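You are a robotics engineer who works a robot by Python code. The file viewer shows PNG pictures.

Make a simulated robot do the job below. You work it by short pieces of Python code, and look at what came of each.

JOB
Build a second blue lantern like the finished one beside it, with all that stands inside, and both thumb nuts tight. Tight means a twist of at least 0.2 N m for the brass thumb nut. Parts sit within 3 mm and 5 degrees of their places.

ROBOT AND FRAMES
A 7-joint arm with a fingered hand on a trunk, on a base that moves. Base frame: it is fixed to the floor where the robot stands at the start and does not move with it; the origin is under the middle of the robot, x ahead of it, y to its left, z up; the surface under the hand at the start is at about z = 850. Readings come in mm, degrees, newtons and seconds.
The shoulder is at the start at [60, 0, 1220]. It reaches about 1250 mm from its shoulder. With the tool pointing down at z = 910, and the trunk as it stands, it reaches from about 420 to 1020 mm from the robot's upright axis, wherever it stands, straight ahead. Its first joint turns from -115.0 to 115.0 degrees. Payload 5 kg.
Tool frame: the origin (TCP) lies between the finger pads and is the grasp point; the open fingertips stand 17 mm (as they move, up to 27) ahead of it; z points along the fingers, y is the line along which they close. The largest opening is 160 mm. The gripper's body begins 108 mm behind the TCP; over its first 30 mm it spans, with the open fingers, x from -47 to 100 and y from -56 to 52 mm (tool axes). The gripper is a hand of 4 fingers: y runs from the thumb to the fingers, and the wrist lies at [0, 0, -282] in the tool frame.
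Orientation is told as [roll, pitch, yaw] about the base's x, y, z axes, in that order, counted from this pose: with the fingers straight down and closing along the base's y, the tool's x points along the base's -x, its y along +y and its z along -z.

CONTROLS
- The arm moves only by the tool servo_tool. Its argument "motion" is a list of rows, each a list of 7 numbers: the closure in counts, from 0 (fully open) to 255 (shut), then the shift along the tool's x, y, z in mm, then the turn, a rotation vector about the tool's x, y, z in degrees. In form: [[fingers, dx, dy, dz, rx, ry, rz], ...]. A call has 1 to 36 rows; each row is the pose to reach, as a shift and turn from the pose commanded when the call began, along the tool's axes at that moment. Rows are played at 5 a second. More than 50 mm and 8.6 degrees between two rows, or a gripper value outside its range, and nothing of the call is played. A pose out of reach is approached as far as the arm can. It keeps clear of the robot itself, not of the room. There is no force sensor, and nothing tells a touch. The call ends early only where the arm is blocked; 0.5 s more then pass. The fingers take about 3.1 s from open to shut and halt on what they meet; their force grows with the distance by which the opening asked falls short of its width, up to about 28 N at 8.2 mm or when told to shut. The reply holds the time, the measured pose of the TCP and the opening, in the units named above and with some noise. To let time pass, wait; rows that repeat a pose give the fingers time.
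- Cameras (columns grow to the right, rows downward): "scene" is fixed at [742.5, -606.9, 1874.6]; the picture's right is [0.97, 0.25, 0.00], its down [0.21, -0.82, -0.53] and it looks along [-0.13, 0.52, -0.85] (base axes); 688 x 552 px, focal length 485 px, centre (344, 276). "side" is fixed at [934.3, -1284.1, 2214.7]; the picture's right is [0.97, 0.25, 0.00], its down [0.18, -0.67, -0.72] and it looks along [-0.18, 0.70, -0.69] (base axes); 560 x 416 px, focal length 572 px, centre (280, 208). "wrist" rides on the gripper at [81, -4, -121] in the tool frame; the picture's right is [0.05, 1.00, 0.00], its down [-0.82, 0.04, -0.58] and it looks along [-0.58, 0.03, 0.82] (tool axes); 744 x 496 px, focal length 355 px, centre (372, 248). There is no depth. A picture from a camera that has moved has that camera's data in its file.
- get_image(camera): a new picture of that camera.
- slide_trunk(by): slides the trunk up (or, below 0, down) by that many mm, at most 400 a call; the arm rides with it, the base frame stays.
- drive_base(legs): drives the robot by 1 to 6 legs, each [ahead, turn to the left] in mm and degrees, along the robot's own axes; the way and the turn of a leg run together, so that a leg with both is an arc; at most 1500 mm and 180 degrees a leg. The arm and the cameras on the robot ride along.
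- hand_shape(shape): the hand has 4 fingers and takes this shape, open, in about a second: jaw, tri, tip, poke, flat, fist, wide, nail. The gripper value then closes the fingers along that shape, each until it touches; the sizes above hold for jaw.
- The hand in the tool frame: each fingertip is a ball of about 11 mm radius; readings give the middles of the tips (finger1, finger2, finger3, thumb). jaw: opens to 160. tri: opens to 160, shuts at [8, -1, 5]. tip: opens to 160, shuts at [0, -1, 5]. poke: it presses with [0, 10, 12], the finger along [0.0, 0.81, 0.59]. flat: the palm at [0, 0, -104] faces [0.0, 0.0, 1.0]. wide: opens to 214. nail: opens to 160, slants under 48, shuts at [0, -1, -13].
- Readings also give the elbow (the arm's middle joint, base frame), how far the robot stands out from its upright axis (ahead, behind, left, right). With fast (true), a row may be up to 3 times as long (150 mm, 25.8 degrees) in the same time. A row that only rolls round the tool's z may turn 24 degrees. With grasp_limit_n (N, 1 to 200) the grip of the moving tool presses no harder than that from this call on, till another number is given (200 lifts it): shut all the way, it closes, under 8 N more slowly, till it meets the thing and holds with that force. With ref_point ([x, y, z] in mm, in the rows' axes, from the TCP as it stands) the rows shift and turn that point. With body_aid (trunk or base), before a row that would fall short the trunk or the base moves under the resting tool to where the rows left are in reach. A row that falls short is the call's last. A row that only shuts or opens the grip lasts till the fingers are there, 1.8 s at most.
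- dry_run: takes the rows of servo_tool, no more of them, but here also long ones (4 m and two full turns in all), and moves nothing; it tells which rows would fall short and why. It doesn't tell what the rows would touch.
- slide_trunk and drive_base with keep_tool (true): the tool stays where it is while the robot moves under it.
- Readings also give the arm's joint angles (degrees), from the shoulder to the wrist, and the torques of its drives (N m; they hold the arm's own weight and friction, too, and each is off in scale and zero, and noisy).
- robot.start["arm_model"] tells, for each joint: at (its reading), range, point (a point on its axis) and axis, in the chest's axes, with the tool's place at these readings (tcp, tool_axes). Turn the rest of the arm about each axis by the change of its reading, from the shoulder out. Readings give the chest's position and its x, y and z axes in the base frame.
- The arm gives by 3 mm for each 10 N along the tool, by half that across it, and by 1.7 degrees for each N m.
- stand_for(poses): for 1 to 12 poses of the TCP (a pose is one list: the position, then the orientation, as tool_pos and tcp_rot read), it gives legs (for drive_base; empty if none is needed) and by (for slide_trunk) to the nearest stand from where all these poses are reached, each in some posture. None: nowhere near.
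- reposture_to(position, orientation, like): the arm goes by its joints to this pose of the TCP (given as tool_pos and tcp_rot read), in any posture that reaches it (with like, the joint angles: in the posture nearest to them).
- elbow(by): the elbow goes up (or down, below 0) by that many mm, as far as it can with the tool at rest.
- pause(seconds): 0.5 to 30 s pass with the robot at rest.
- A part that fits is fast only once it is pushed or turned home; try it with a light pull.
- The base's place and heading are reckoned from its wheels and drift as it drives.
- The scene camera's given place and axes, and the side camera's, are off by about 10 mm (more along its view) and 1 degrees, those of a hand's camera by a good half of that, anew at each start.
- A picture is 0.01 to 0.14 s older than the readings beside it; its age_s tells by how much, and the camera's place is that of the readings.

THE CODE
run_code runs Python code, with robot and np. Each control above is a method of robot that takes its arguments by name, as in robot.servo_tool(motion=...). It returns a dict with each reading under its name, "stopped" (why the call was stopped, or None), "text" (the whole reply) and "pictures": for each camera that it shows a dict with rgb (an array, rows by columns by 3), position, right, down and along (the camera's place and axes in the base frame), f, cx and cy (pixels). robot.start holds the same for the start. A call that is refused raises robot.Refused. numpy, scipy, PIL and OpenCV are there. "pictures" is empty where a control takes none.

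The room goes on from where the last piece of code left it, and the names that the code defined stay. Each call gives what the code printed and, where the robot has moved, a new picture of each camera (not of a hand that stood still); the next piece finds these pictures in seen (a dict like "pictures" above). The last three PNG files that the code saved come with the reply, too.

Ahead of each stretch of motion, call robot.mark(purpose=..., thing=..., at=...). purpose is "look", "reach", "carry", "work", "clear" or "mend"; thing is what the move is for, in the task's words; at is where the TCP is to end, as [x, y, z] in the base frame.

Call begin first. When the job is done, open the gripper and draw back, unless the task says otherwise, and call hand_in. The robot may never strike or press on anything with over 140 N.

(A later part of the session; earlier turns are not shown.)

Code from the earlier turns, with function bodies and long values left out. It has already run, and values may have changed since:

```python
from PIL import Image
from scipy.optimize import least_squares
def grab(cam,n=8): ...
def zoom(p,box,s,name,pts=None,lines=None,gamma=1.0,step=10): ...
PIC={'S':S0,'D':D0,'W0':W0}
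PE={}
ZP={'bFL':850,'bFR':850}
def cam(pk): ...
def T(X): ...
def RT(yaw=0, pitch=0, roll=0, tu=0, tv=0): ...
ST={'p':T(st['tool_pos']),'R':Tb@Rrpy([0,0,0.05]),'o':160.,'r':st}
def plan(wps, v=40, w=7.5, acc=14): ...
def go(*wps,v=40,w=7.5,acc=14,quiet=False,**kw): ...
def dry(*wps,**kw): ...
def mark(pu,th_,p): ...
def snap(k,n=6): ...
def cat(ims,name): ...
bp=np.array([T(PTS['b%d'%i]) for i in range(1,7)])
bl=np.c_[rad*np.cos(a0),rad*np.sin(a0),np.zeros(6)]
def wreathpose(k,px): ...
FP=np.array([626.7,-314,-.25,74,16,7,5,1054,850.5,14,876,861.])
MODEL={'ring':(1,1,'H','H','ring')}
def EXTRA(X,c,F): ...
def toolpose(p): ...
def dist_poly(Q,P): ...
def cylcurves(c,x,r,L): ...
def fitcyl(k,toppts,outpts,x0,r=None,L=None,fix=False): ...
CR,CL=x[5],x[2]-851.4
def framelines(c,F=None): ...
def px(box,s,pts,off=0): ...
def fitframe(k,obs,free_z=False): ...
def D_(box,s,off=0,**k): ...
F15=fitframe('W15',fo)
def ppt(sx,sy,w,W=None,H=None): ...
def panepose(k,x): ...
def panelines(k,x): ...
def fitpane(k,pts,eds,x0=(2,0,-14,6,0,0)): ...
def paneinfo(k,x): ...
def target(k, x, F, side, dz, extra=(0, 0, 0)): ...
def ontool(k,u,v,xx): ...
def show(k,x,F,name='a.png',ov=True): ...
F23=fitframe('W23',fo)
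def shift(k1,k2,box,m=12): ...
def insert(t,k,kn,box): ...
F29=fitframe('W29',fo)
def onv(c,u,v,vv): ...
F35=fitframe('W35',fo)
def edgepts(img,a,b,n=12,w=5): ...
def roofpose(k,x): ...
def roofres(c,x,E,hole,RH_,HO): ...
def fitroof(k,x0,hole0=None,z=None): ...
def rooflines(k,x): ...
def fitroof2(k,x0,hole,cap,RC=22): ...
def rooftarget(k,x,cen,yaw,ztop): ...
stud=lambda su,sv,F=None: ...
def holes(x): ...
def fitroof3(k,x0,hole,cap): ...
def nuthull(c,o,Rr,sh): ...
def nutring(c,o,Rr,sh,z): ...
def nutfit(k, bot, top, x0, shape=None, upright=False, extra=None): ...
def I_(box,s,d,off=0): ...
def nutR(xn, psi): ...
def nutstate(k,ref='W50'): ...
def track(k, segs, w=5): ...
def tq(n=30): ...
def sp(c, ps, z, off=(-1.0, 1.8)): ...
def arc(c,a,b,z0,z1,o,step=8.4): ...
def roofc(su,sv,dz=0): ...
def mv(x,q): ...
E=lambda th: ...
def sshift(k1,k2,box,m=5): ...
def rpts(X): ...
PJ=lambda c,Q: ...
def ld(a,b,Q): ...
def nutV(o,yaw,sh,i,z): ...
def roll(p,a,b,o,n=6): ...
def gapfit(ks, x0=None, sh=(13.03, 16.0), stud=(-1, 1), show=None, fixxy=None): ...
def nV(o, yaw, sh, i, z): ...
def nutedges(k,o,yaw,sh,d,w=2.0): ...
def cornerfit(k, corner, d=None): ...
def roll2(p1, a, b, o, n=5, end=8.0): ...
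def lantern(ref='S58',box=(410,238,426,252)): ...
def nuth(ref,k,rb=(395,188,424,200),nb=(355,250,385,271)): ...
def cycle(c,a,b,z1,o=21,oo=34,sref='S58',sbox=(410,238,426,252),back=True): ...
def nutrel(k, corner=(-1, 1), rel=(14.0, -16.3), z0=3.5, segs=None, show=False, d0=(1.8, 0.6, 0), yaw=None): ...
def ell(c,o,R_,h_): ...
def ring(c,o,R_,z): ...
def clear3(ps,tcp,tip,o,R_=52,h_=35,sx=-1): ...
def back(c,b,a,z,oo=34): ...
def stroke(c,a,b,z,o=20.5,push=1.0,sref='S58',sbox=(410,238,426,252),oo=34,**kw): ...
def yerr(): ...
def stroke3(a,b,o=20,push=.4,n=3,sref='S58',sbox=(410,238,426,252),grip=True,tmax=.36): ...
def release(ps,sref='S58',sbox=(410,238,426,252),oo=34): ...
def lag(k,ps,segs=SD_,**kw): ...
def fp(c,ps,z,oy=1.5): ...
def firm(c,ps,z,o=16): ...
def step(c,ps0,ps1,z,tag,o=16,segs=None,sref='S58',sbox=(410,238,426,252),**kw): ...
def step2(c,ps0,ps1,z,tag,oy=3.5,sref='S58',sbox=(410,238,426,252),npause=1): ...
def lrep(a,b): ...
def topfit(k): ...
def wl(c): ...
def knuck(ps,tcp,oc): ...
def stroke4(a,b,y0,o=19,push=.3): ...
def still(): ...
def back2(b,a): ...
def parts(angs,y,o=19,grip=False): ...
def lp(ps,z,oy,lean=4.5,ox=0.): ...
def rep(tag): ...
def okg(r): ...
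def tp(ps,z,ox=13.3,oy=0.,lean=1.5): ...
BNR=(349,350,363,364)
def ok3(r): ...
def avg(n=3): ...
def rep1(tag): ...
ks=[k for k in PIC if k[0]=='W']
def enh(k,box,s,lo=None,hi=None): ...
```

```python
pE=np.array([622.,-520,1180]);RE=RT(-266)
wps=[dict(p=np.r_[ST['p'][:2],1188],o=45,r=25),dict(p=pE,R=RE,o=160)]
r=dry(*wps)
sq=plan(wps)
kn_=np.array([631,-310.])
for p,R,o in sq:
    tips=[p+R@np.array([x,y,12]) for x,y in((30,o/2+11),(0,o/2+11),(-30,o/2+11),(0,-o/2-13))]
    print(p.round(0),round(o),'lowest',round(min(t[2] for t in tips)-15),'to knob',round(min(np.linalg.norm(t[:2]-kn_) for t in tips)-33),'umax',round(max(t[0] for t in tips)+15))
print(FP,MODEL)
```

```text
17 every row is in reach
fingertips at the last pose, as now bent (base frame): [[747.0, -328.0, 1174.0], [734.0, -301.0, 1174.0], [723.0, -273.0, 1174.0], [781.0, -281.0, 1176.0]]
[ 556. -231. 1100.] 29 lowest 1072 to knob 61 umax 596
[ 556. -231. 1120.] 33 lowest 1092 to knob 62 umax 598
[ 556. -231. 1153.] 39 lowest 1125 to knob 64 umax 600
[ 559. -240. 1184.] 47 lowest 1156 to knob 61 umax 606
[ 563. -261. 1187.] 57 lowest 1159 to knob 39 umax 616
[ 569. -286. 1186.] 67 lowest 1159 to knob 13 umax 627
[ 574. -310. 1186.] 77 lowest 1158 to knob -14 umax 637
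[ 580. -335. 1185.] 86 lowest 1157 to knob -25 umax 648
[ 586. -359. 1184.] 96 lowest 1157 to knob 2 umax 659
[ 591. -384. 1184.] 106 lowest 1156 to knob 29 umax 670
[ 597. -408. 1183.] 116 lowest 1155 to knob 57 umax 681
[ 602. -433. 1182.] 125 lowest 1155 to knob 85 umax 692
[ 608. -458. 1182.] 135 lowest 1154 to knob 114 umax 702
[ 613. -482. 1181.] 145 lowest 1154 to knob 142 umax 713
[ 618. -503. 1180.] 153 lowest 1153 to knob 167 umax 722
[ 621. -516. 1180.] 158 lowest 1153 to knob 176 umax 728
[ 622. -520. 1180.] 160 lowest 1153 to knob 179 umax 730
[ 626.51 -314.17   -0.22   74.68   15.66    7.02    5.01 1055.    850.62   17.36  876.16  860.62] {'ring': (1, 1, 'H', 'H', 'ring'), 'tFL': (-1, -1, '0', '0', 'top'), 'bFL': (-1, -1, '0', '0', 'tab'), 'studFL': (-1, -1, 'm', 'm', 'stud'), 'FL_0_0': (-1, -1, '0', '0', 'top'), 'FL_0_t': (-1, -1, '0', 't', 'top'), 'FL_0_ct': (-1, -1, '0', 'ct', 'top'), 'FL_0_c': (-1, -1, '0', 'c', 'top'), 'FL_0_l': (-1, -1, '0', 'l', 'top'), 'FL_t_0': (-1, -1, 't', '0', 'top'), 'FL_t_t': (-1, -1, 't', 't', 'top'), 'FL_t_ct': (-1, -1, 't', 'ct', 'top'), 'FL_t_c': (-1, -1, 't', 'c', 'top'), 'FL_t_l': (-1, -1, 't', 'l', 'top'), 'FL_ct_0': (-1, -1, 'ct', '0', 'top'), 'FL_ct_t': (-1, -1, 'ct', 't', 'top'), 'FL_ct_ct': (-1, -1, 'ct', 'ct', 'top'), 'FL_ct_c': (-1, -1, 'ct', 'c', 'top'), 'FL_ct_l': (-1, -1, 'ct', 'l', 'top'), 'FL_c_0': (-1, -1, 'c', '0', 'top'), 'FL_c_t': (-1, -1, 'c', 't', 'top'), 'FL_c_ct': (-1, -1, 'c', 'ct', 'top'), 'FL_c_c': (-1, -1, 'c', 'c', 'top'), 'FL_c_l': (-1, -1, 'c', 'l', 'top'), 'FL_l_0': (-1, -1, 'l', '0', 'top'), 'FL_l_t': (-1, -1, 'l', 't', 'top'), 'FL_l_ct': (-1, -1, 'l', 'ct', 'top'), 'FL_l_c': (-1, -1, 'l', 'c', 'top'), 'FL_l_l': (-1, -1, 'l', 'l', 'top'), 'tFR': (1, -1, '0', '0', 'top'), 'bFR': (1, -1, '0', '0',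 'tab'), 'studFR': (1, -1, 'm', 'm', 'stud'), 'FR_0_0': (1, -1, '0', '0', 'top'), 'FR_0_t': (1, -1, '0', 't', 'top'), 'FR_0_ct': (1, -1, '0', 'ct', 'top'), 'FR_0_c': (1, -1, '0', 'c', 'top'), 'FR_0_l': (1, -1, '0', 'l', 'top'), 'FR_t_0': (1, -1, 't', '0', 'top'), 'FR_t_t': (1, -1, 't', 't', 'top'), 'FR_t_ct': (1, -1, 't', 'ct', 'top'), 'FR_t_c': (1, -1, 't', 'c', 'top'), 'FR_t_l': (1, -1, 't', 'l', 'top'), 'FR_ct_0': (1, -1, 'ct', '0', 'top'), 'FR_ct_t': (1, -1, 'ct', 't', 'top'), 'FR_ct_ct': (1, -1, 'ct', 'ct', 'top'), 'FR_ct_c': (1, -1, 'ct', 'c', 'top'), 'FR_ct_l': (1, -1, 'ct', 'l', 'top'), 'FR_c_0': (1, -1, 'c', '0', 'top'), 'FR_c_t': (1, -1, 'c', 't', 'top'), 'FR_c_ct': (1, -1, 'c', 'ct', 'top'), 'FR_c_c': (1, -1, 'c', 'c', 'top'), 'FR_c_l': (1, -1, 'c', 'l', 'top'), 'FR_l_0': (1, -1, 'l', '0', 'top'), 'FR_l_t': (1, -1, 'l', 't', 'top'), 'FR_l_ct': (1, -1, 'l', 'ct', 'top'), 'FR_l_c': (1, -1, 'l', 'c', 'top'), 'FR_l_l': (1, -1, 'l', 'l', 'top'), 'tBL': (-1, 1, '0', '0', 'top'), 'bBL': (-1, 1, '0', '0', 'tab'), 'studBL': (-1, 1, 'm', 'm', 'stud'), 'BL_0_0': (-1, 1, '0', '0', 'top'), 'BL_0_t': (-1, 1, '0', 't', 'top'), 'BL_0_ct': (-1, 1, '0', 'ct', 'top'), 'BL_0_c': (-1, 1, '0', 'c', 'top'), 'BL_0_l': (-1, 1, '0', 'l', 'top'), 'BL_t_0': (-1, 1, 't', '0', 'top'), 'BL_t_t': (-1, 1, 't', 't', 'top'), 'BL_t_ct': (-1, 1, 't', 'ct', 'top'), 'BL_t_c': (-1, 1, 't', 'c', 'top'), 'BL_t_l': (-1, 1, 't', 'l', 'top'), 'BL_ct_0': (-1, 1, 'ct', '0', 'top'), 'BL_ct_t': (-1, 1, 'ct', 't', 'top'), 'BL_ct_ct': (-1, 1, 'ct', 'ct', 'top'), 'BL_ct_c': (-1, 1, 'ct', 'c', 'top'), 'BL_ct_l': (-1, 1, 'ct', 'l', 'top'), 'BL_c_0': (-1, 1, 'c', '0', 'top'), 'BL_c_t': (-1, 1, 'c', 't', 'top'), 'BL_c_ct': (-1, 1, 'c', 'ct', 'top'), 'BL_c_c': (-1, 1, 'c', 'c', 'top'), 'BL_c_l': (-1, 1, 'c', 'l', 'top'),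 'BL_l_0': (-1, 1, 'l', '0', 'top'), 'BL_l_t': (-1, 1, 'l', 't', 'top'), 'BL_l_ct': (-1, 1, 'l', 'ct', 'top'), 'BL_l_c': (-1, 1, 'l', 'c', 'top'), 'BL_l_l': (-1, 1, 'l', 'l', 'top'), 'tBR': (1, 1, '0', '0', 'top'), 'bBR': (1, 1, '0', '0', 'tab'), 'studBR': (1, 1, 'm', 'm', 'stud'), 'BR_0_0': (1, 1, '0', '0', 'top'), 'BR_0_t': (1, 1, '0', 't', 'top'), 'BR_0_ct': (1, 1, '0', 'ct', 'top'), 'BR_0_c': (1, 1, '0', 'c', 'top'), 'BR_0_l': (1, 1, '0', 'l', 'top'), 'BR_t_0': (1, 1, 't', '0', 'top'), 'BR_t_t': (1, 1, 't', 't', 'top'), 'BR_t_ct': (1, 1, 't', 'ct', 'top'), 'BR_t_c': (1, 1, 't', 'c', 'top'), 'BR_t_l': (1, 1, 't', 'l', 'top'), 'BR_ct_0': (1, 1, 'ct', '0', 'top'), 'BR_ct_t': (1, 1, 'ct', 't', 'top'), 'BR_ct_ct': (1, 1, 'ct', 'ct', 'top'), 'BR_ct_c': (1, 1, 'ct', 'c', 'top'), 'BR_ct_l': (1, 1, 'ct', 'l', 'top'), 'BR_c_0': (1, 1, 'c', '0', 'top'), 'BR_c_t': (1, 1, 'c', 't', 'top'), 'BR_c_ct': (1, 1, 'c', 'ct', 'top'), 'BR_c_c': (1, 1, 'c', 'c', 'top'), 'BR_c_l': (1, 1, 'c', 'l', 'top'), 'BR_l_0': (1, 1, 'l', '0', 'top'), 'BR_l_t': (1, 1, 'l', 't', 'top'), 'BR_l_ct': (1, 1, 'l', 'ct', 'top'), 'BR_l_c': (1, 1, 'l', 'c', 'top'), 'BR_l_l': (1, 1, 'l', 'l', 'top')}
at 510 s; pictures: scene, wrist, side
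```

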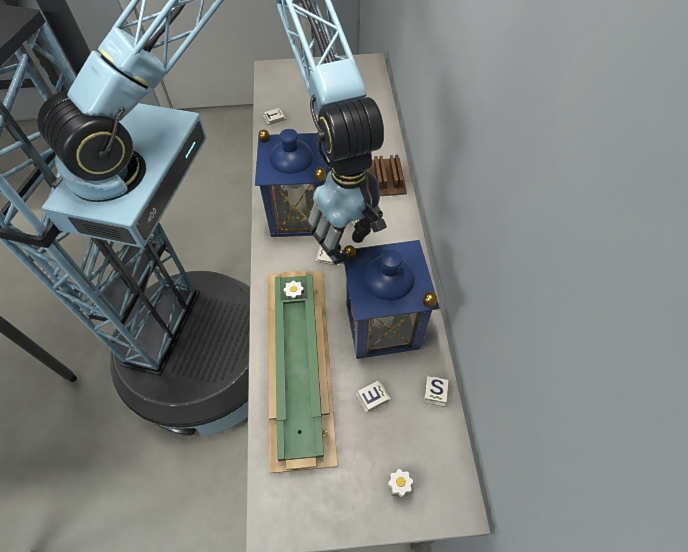

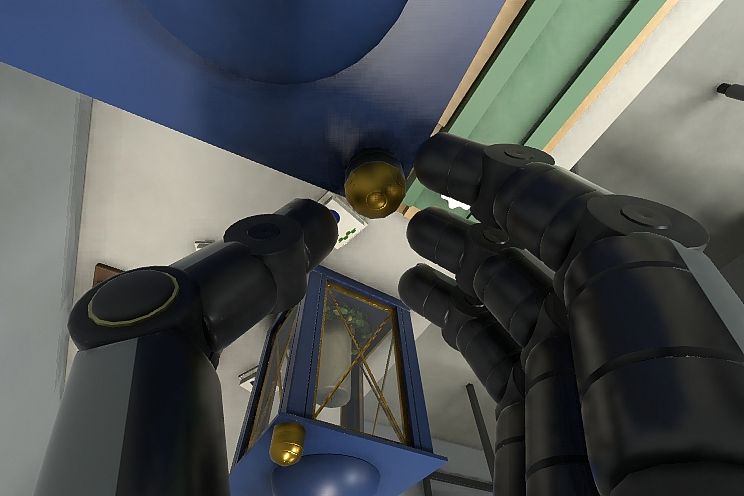

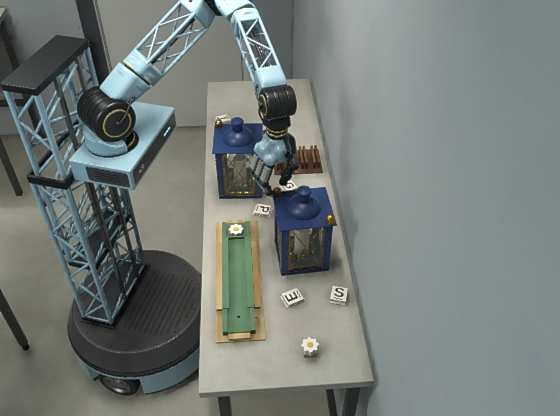

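```python
mark('clear','second blue lantern',pE)
go(*wps)
print(lantern('S132',BNR))
snap('W148',24)
zoom(PIC['W148'],(270,150,480,420),4,'a.png',gamma=.7)
```

```text
t 513.4 pos [ 621.64 -522.56 1180.2 ] err [-0.36 -2.56  0.2 ] rerr [-0.12  0.29 -0.1 ] open 96.0 stopped None
   q [-16.9, 59.7, -79.8, 79.6, 58.1, 86.6, 98.2] tau [0.9, -49.21, -18.99, -11.45, -0.56, 0.59, 0.12]
[-0.88 -4.12]
at 514 s; pictures: scene, wrist, side, a.png
```

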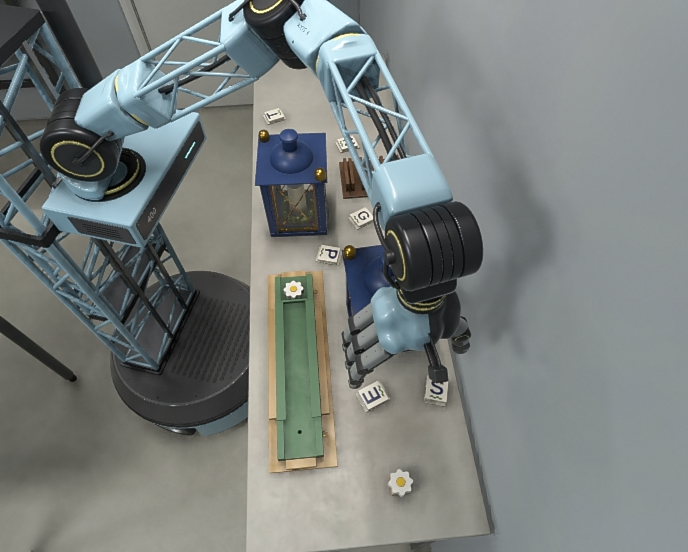

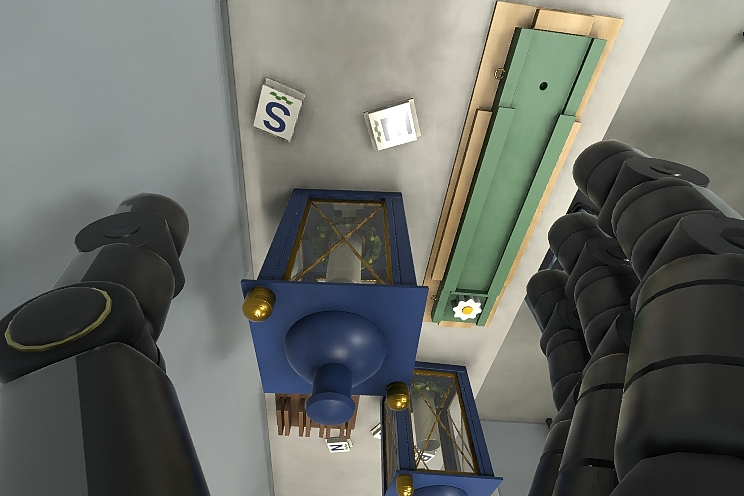

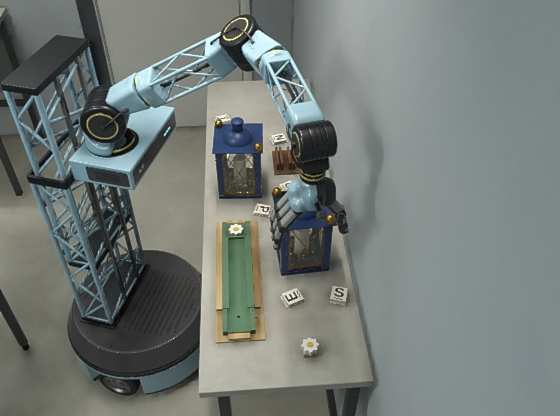

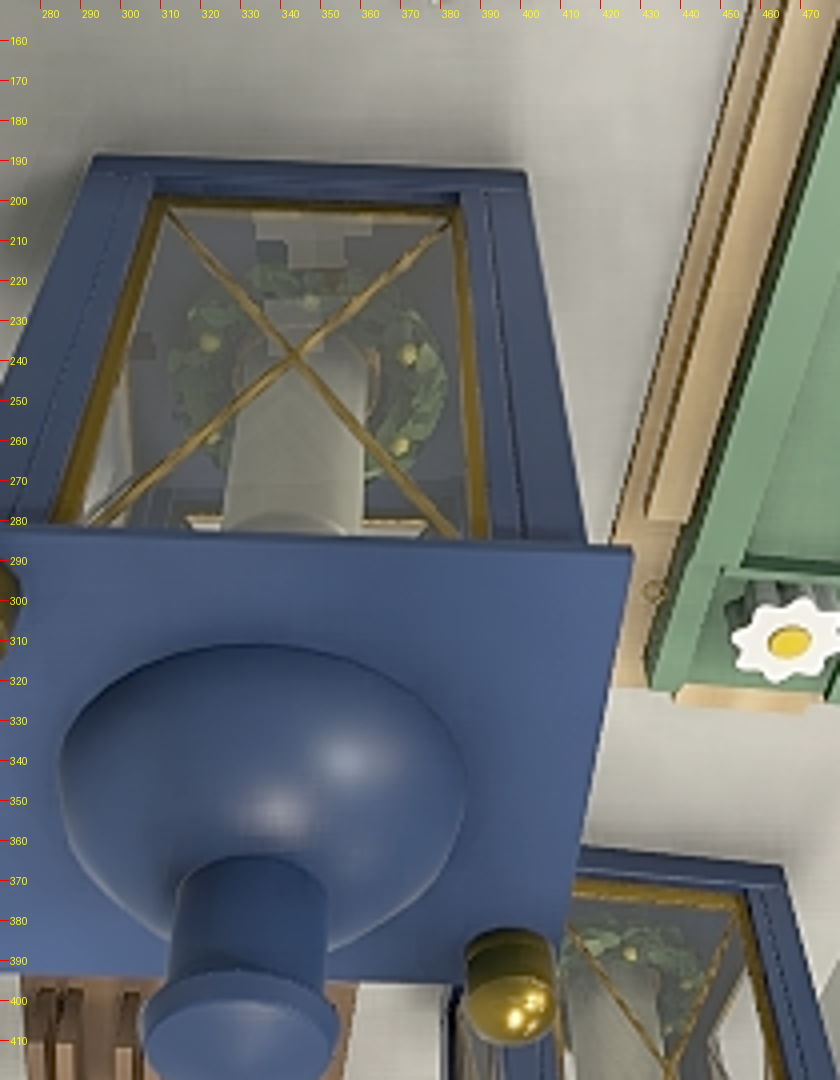

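```python
PIC['D148']=grab('side',12)
print([sshift('D147','D148',b,4) for b in((277,266,290,279),(321,262,333,274))])
print(bl,bp)
snap('W148',30)
a=enh('W148',(300,195,395,290),12);a.save('a.png')
cat([zoom(PIC['W148'],b,12,None,gamma=.7,step=5) for b in((283,180,313,210),(382,182,412,212),(232,270,262,300),(408,272,438,302))],'b.png')
cat([zoom(PIC['W148'],b,12,None,gamma=.7,step=5) for b in((250,380,280,410),(398,380,428,410))],'c.png')
```

```text
[(np.float64(0.0), np.float64(0.0), 1.0), (np.float64(0.0), np.float64(0.125), 0.995)]
[[ 36.87  14.52   0.  ]
 [  5.86  39.19   0.  ]
 [-31.01  24.67   0.  ]
 [-36.87 -14.52   0.  ]
 [ -5.86 -39.19   0.  ]
 [ 31.01 -24.67   0.  ]] [[ 689.29  -97.98  869.52]
 [ 658.95  -72.93  869.12]
 [ 621.43  -87.63  869.83]
 [ 615.9  -126.77  868.89]
 [ 646.93 -151.61  869.41]
 [ 683.39 -137.18  869.46]]
at 514 s; pictures: a.png, b.png, c.png
```

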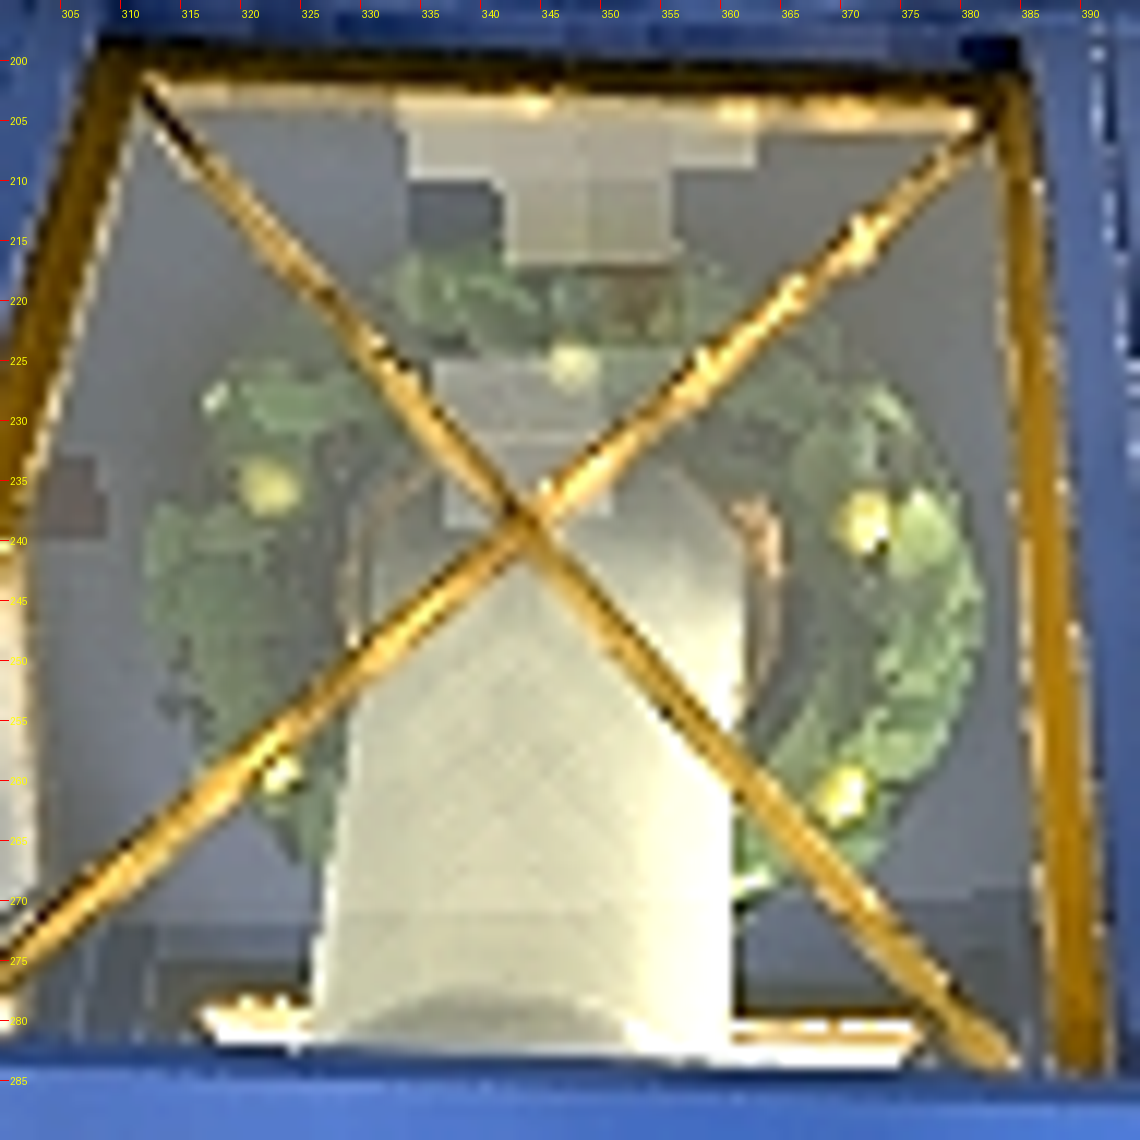

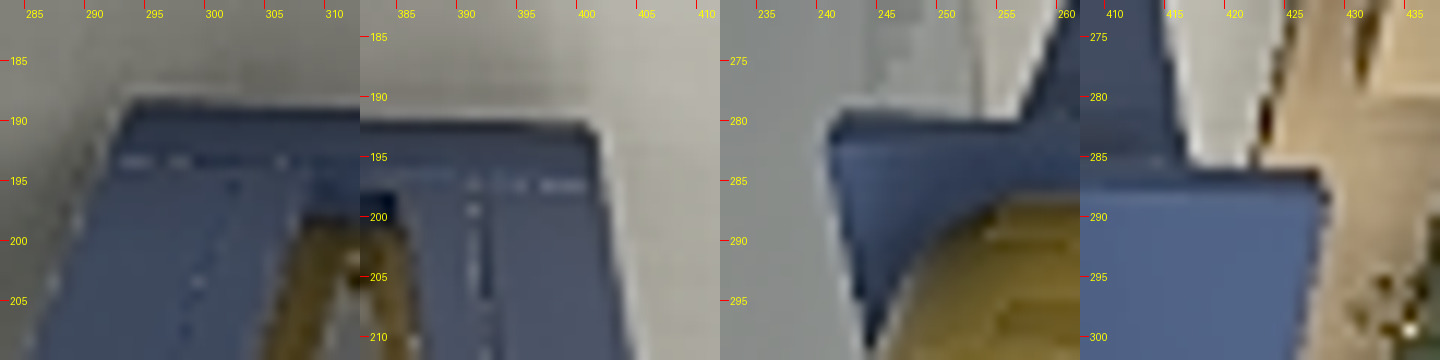

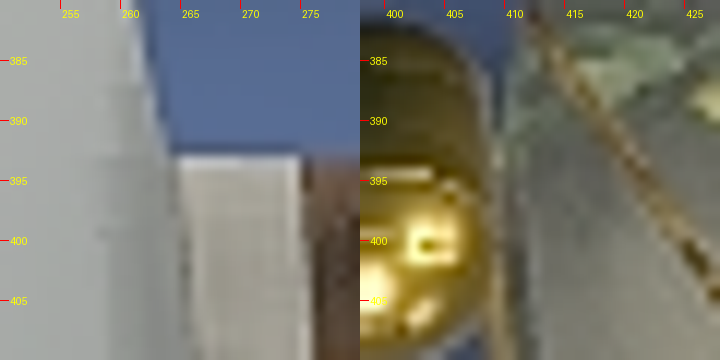

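```python
c=cam('W148')
def un(q,z):
    s=least_squares(lambda x:PJ(c,np.array([[x[0],x[1],z]]))[0]-np.array(q),[630.,-310]);return s.x
A_,B_=un((293.6,188.2),850.6),un((401.5,192.3),850.6)
d=A_-B_;print('edge',A_,B_,np.linalg.norm(d),'yaw',np.degrees(np.arctan2(d[1],d[0])))
e=d/np.linalg.norm(d);n_=np.array([-e[1],e[0]]);cen=(A_+B_)/2+n_*np.linalg.norm(d)/2;print('centre',cen)
be=np.array([un(q,879.4) for q in((322.4,235.8),(347.7,225.6),(372.3,238.4),(370.3,261.3),(323,259.2))])
ang=np.radians([-30,-90,-150,150,30])
s=least_squares(lambda x:(x[:2]+x[2]*np.c_[np.cos(ang+x[3]),np.sin(ang+x[3])]-be).ravel(),[630,-310,39.6,0])
print('wreath',s.x[:2],'r',s.x[2],'turn',np.degrees(s.x[3]),'res',np.abs(s.fun).max(),'offset',s.x[:2]-cen)
print('ring mid',(un((327.8,245),876.2)+un((365.2,246.3),876.2))/2-cen)
print('candle foot mid',(un((330.3,245),876.2)+un((362,246.3),876.2))/2-cen)
t=np.linspace(0,2*np.pi,73)
def ci(r,z,o=cen):return PJ(c,np.c_[o[0]+r*np.cos(t),o[1]+r*np.sin(t),np.full_like(t,z)])
print(CR,CL)
im=PIC['W148']['rgb'].astype(float);cc=im[195:290,300:395];lo,hi=np.percentile(cc,1),np.percentile(cc,97)
zoom((np.clip((im-lo)/(hi-lo),0,1)*255).astype(np.uint8),(300,195,395,290),11,'a.png',lines=[ci(39.6,879.4),ci(26,876.2),ci(CR,860.6+CL)],step=5)
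```

```text
edge [ 711.94 -376.12] [ 563.49 -386.19] 148.7848568253904 yaw 3.8790659429730545
centre [ 632.68 -306.93]
wreath [ 631.58 -302.4 ] r 40.300943206090395 turn 2.794831649628214 res 0.7465736370004379 offset [-1.1   4.54]
ring mid [0.08 0.9 ]
candle foot mid [0.59 0.96]
22.042381092819788 106.59775684345038
at 514 s; pictures: a.png
```

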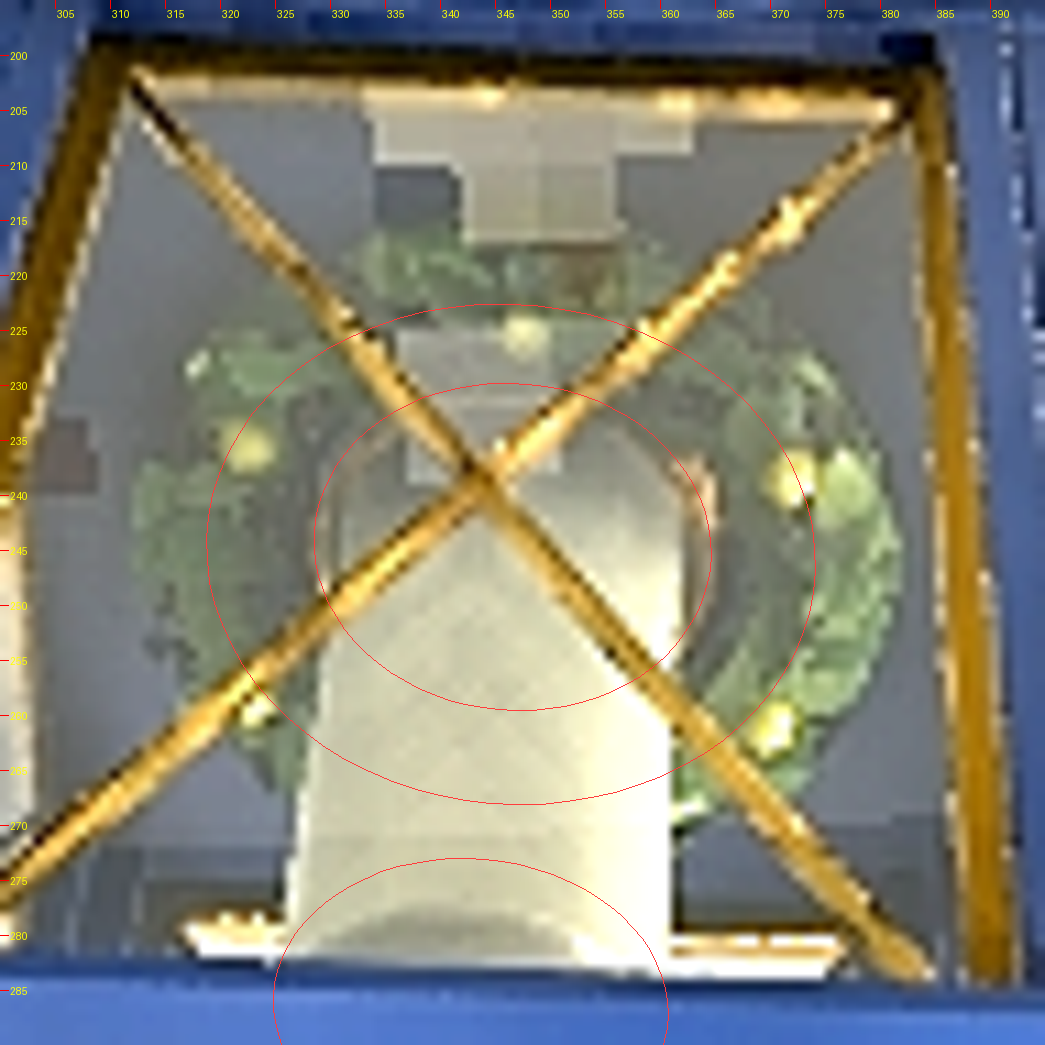

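```python
from scipy import ndimage as ndi
def berries(k,box):
    a=PIC[k]['rgb'].astype(float);r_,g_,b_=a[...,0],a[...,1],a[...,2]
    m=(r_>120)&(g_>110)&(b_<.5*g_)&(g_>.8*r_)&(g_<1.08*r_);M=np.zeros_like(m);M[box[1]:box[3],box[0]:box[2]]=m[box[1]:box[3],box[0]:box[2]]
    l,n=ndi.label(ndi.binary_opening(M));return [(round(ndi.center_of_mass(l==i)[1]+.5,1),round(ndi.center_of_mass(l==i)[0]+.5,1),int((l==i).sum())) for i in range(1,n+1)]
BB={'W6':(220,70,510,330),'W9':(280,50,470,220),'W15':(240,15,340,120),'W23':(330,0,560,200),'W29':(200,0,560,300),'W35':(230,25,330,125),'W39':(165,50,320,185)}
ims=[]
for k,b in BB.items():
    print(k,k in PE,berries(k,b))
print(F15[:3],F23[:3],F29[:3],F35[:3],F15[7],F35[7])
cat([zoom(PIC['W15'],(240,15,340,120),8,None,gamma=.8),zoom(PIC['W35'],(228,22,328,127),8,None,gamma=.8)],'a.png')
cat([Image.fromarray(PIC[k]['rgb']) for k in('W23','W29')],'b.png')
cat([zoom(PIC['W39'],(160,45,330,215),5,None,gamma=.8),zoom(PIC['W9'],(285,50,465,220),5,None,gamma=.8)],'c.png')
print(PE.keys(),ZP)
```

```text
W6 False [(np.float64(312.4), np.float64(137.4), 380), (np.float64(433.2), np.float64(143.8), 371), (np.float64(471.2), np.float64(236.8), 126), (np.float64(393.4), np.float64(262.5), 31), (np.float64(381.7), np.float64(265.7), 23), (np.float64(315.5), np.float64(295.3), 12), (np.float64(407.7), np.float64(298.7), 140)]
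W9 False [(np.float64(342.4), np.float64(93.5), 154), (np.float64(414.3), np.float64(98.6), 148), (np.float64(306.9), np.float64(154.0), 50)]
W15 True [(np.float64(288.2), np.float64(33.5), 24), (np.float64(259.8), np.float64(51.7), 36), (np.float64(318.5), np.float64(55.0), 26), (np.float64(319.3), np.float64(90.3), 15)]
W23 False [(np.float64(396.8), np.float64(43.2), 22), (np.float64(422.6), np.float64(63.8), 24)]
W29 False [(np.float64(383.5), np.float64(44.9), 27), (np.float64(416.0), np.float64(47.3), 33), (np.float64(429.5), np.float64(80.5), 5)]
W35 False [(np.float64(258.0), np.float64(43.8), 35), (np.float64(293.5), np.float64(46.7), 33), (np.float64(243.5), np.float64(77.0), 16), (np.float64(312.2), np.float64(80.8), 16), (np.float64(296.8), np.float64(109.1), 21)]
W39 False [(np.float64(264.6), np.float64(52.8), 616), (np.float64(209.3), np.float64(67.1), 112), (np.float64(271.4), np.float64(71.3), 90), (np.float64(186.7), np.float64(120.3), 39), (np.float64(304.4), np.float64(125.3), 37)]
[ 626.18 -311.78   -0.31] [ 624.72 -313.03   -0.28] [ 627.   -312.45   -0.12] [ 626.87 -314.74   -0.28] 1057.6227542333363 1055.627129340172
dict_keys(['W0', 'W1', 'W2', 'W4', 'W13', 'W15', 'W19']) {'bFL': 850, 'bFR': 850, 'bBL': 850, 'bBR': 850}
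at 514 s; pictures: a.png, b.png, c.png
```

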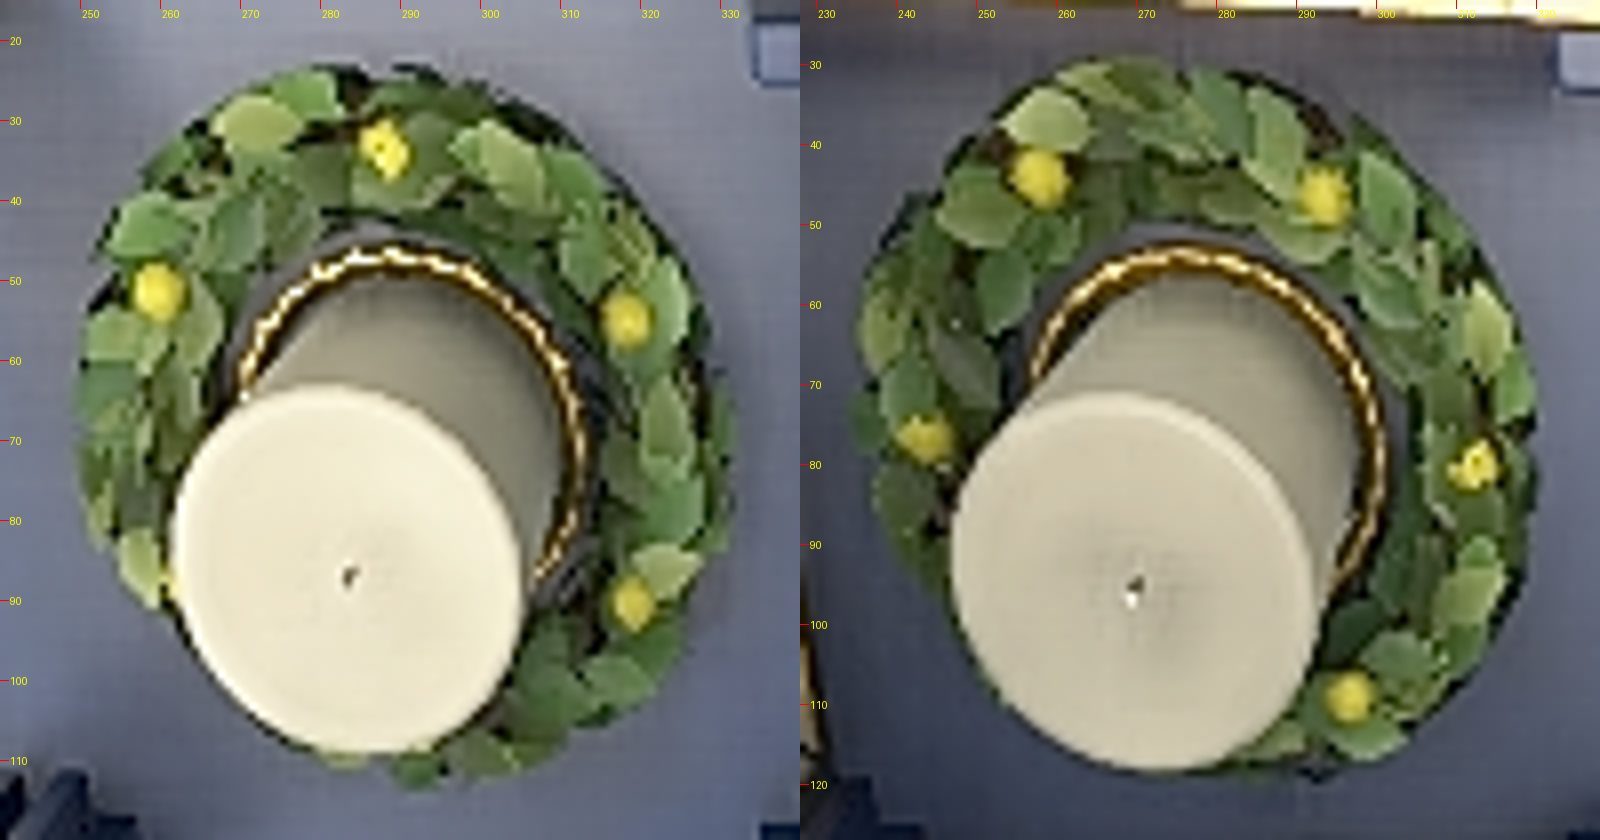

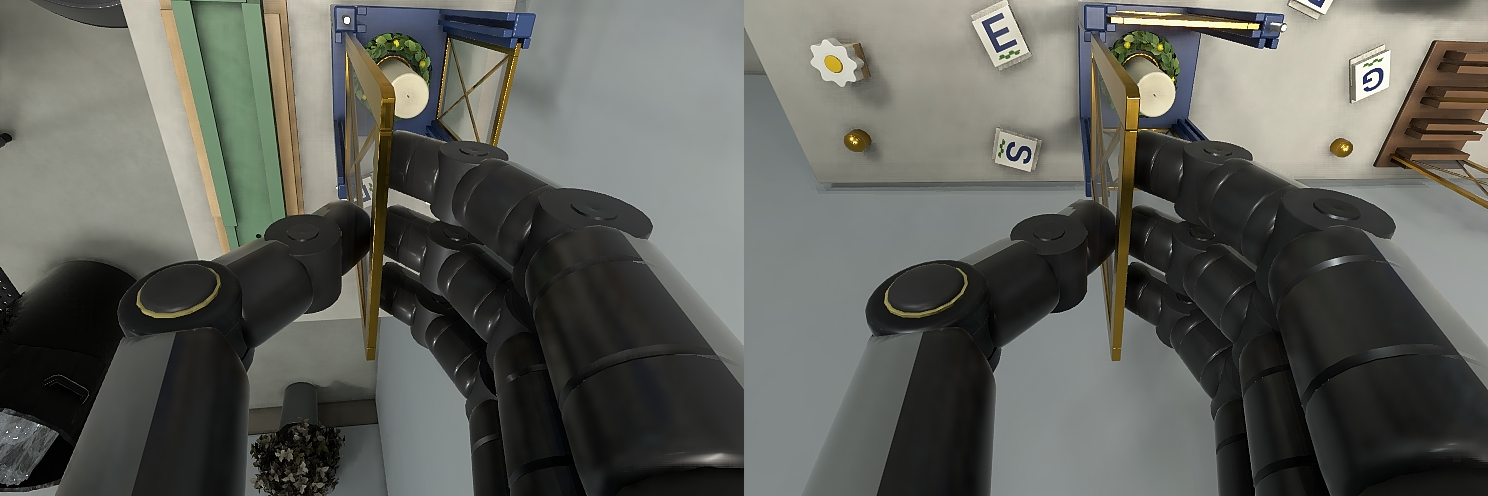

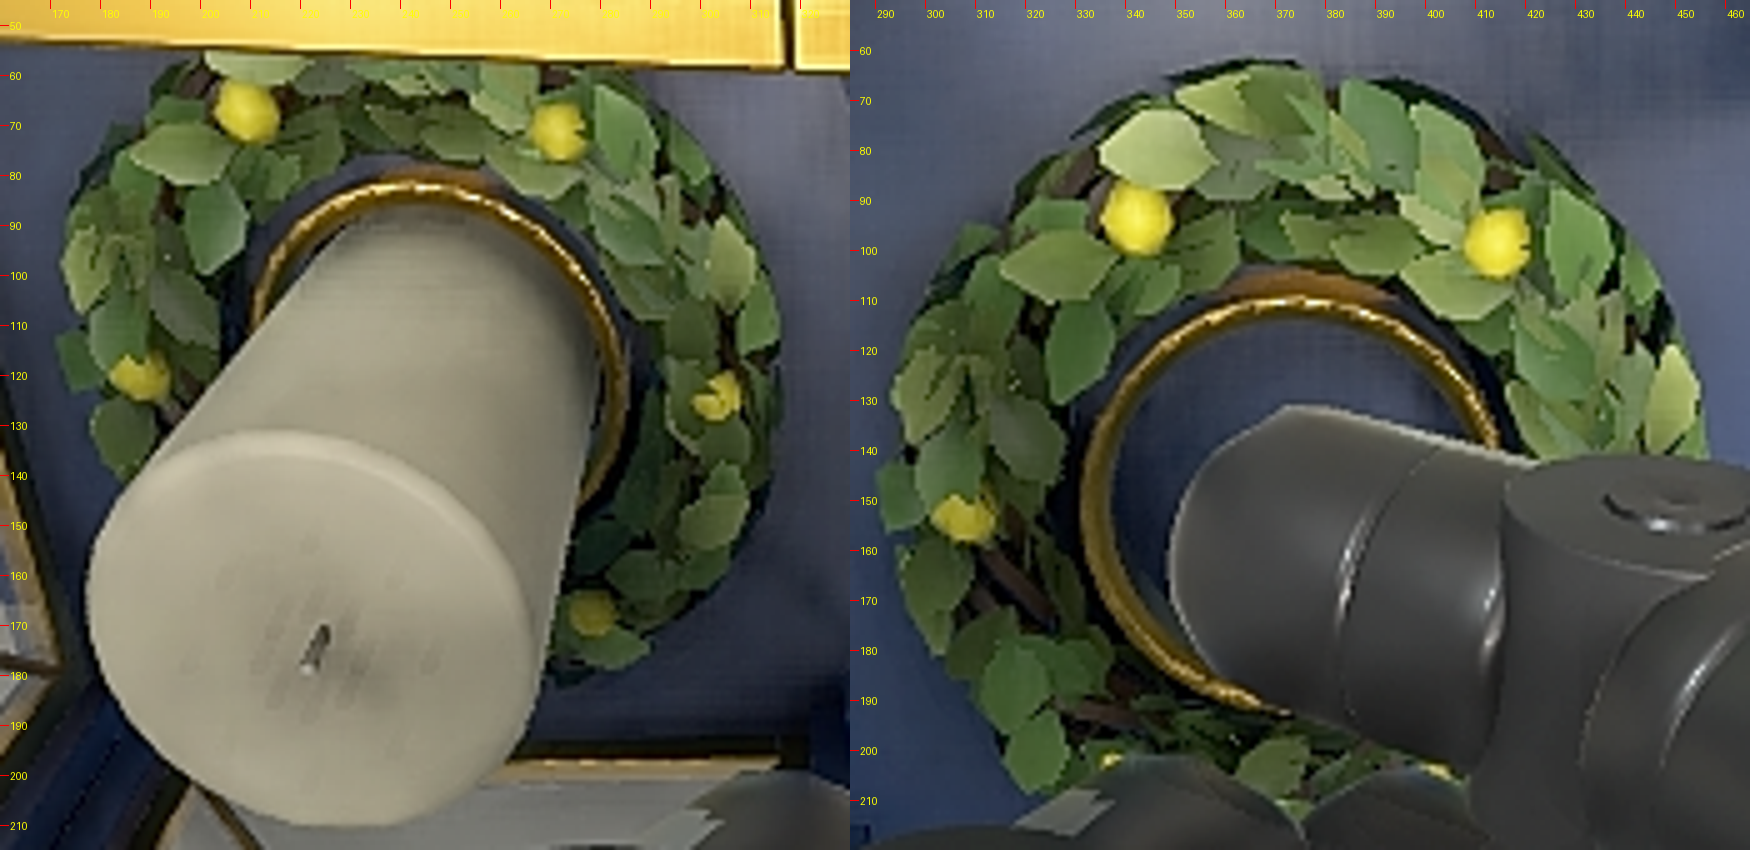

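```python
def bfit(k,px,angs,r=39.62):
    c=cam(k);an=np.radians(angs);px=np.array(px,float)
    f=lambda x:(PJ(c,np.c_[x[0]+r*np.cos(an+x[3]),x[1]+r*np.sin(an+x[3]),np.full(len(an),x[2])])-px).ravel()
    s=least_squares(f,[627,-314,880,0]);sd=np.sqrt(np.diag(np.linalg.inv(s.jac.T@s.jac)))*.5
    print(k,'berries',s.x[:3],'yaw',round(np.degrees(s.x[3]),1),'sd',sd[:3],'res',np.abs(s.fun).max().round(2),'cam',T(c['position']));return s.x
XB={}
XB['W6']=bfit('W6',[(312.4,137.4),(433.2,143.8),(470.8,235),(407.7,297.5),(316,294),(257.5,224)],[210,150,90,30,-30,-90])
XB['W9']=bfit('W9',[(342.2,93.8),(414.6,98.6),(307.6,152.2)],[210,150,-90])
XB['W39']=bfit('W39',[(209.3,67.4),(271.6,71.3),(303.3,123.8),(278.3,167.2),(187.8,119.5)],[210,150,90,30,-90])
XB['W35']=bfit('W35',[(258,44),(293.6,46.7),(312.3,80.2),(296.7,109),(243.7,76.4)],[210,150,90,30,-90])
XB['W15']=bfit('W15',[(288.2,33.5),(259.8,51.6),(318.4,55),(319.3,90.2)],[90,150,30,-30])
XB['W148']=bfit('W148',[(322.4,235.8),(347.7,225.6),(372.3,238.4),(370.3,261.3),(323,259.2)],[-30,-90,-150,150,30])
zoom(PIC['W6'],(225,70,505,330),4,'a.png',gamma=.8)
zoom(PIC['W6'],(130,240,630,360),3,'b.png',gamma=.7)
```

```text
W6 berries [ 625.63 -315.22  887.63] yaw -1.7 sd [0.14 0.08 0.24] res 2.95 cam [ 554.61 -316.94 1001.64]
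W9 berries [ 626.71 -314.28  884.73] yaw -1.9 sd [0.33 0.2  1.17] res 0.33 cam [ 549.59 -319.88 1091.04]
W39 berries [ 626.68 -313.94  883.92] yaw -1.8 sd [0.29 0.24 1.08] res 0.39 cam [ 550.11 -268.37 1155.83]
W35 berries [ 626.92 -314.7   883.55] yaw -1.7 sd [0.49 0.4  3.04] res 0.23 cam [ 549.24 -265.67 1356.22]
W15 berries [ 625.93 -314.64  883.53] yaw -1.7 sd [0.47 0.54 3.85] res 0.3 cam [ 675.91 -236.87 1369.01]
W148 berries [ 631.59 -307.5   886.64] yaw 2.8 sd [0.32 2.47 3.59] res 0.46 cam [ 631.94 -598.25 1297.74]
at 514 s; pictures: a.png, b.png
```

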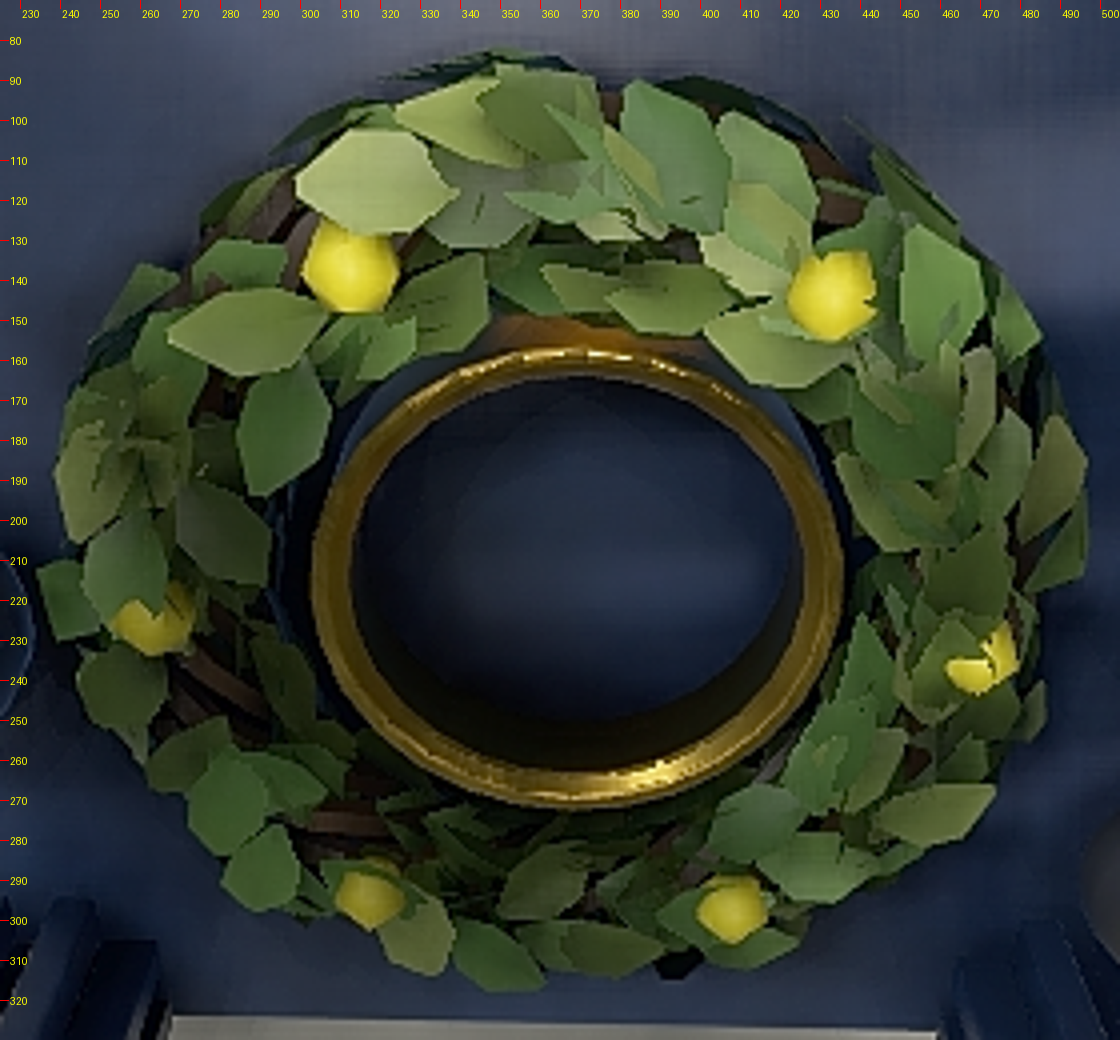

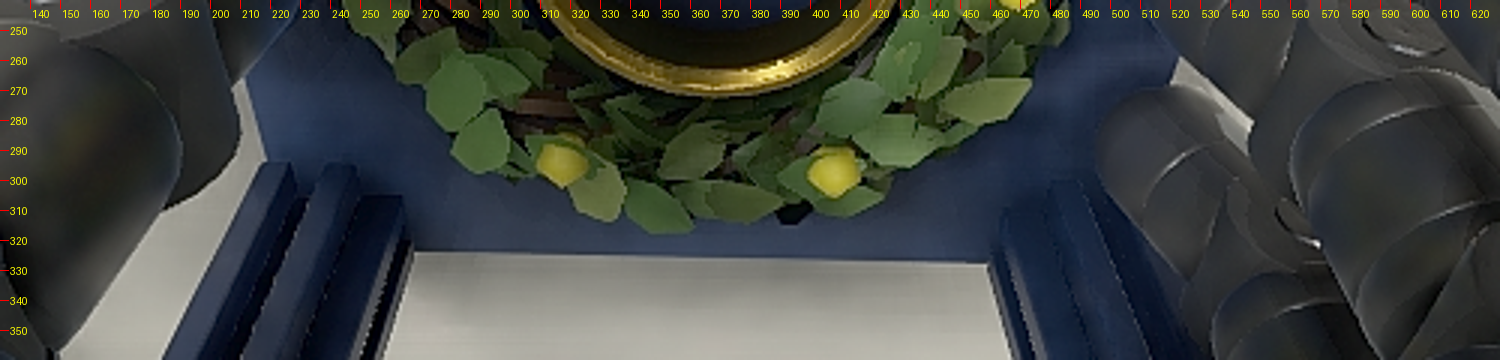

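```python
XB['W6']=bfit('W6',[(312.4,137.4),(433.2,143.8),(470,233.5),(407.7,297),(317,293.5),(263,223.5)],[210,150,90,30,-30,-90])
c=cam('W148')
for zb in(883.5,884.5,885.5):
    be=np.array([un(q,zb) for q in((322.4,235.8),(347.7,225.6),(372.3,238.4),(370.3,261.3),(323,259.2))])
    s=least_squares(lambda x:(x[:2]+39.62*np.c_[np.cos(ang+x[2]),np.sin(ang+x[2])]-be).ravel(),[630,-310,0]);print(zb,'wreath offset',s.x[:2]-cen)
# roof against frame
r1,r2,r3=un((240.7,281.3),1060),un((428.5,287.8),1060),un((264.3,392.8),1060)
print('roof corners',r1,r2,r3,'sides',np.linalg.norm(r1-r2),np.linalg.norm(r1-r3),'centre',(r2+r3)/2-cen,'yaw',np.degrees(np.arctan2(*(r1-r2)[::-1])))
cat([zoom(PIC['D'],(195,75,385,395),3,None),zoom(PIC['D148'],(195,75,385,395),3,None)],'a.png')
cat([zoom(PIC['S'],(240,50,500,552),2,None),zoom(PIC['S147'],(240,50,500,552),2,None)],'b.png')
r=robot.get_image(camera='wrist');print(r.get('opening'),r.get('fingertips'))
```

```text
W6 berries [ 626.36 -314.85  885.88] yaw -1.4 sd [0.15 0.08 0.25] res 0.86 cam [ 554.61 -316.94 1001.64]
883.5 wreath offset [-1.09  1.58]
884.5 wreath offset [-1.09  0.89]
885.5 wreath offset [-1.09  0.2 ]
roof corners [ 721.43 -385.81] [ 556.74 -395.87] [ 710.96 -219.98] sides 164.99276041691564 166.1626417083733 centre [ 1.17 -1.  ] yaw 3.4953710518690473
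None None
at 514 s; pictures: a.png, b.png
```

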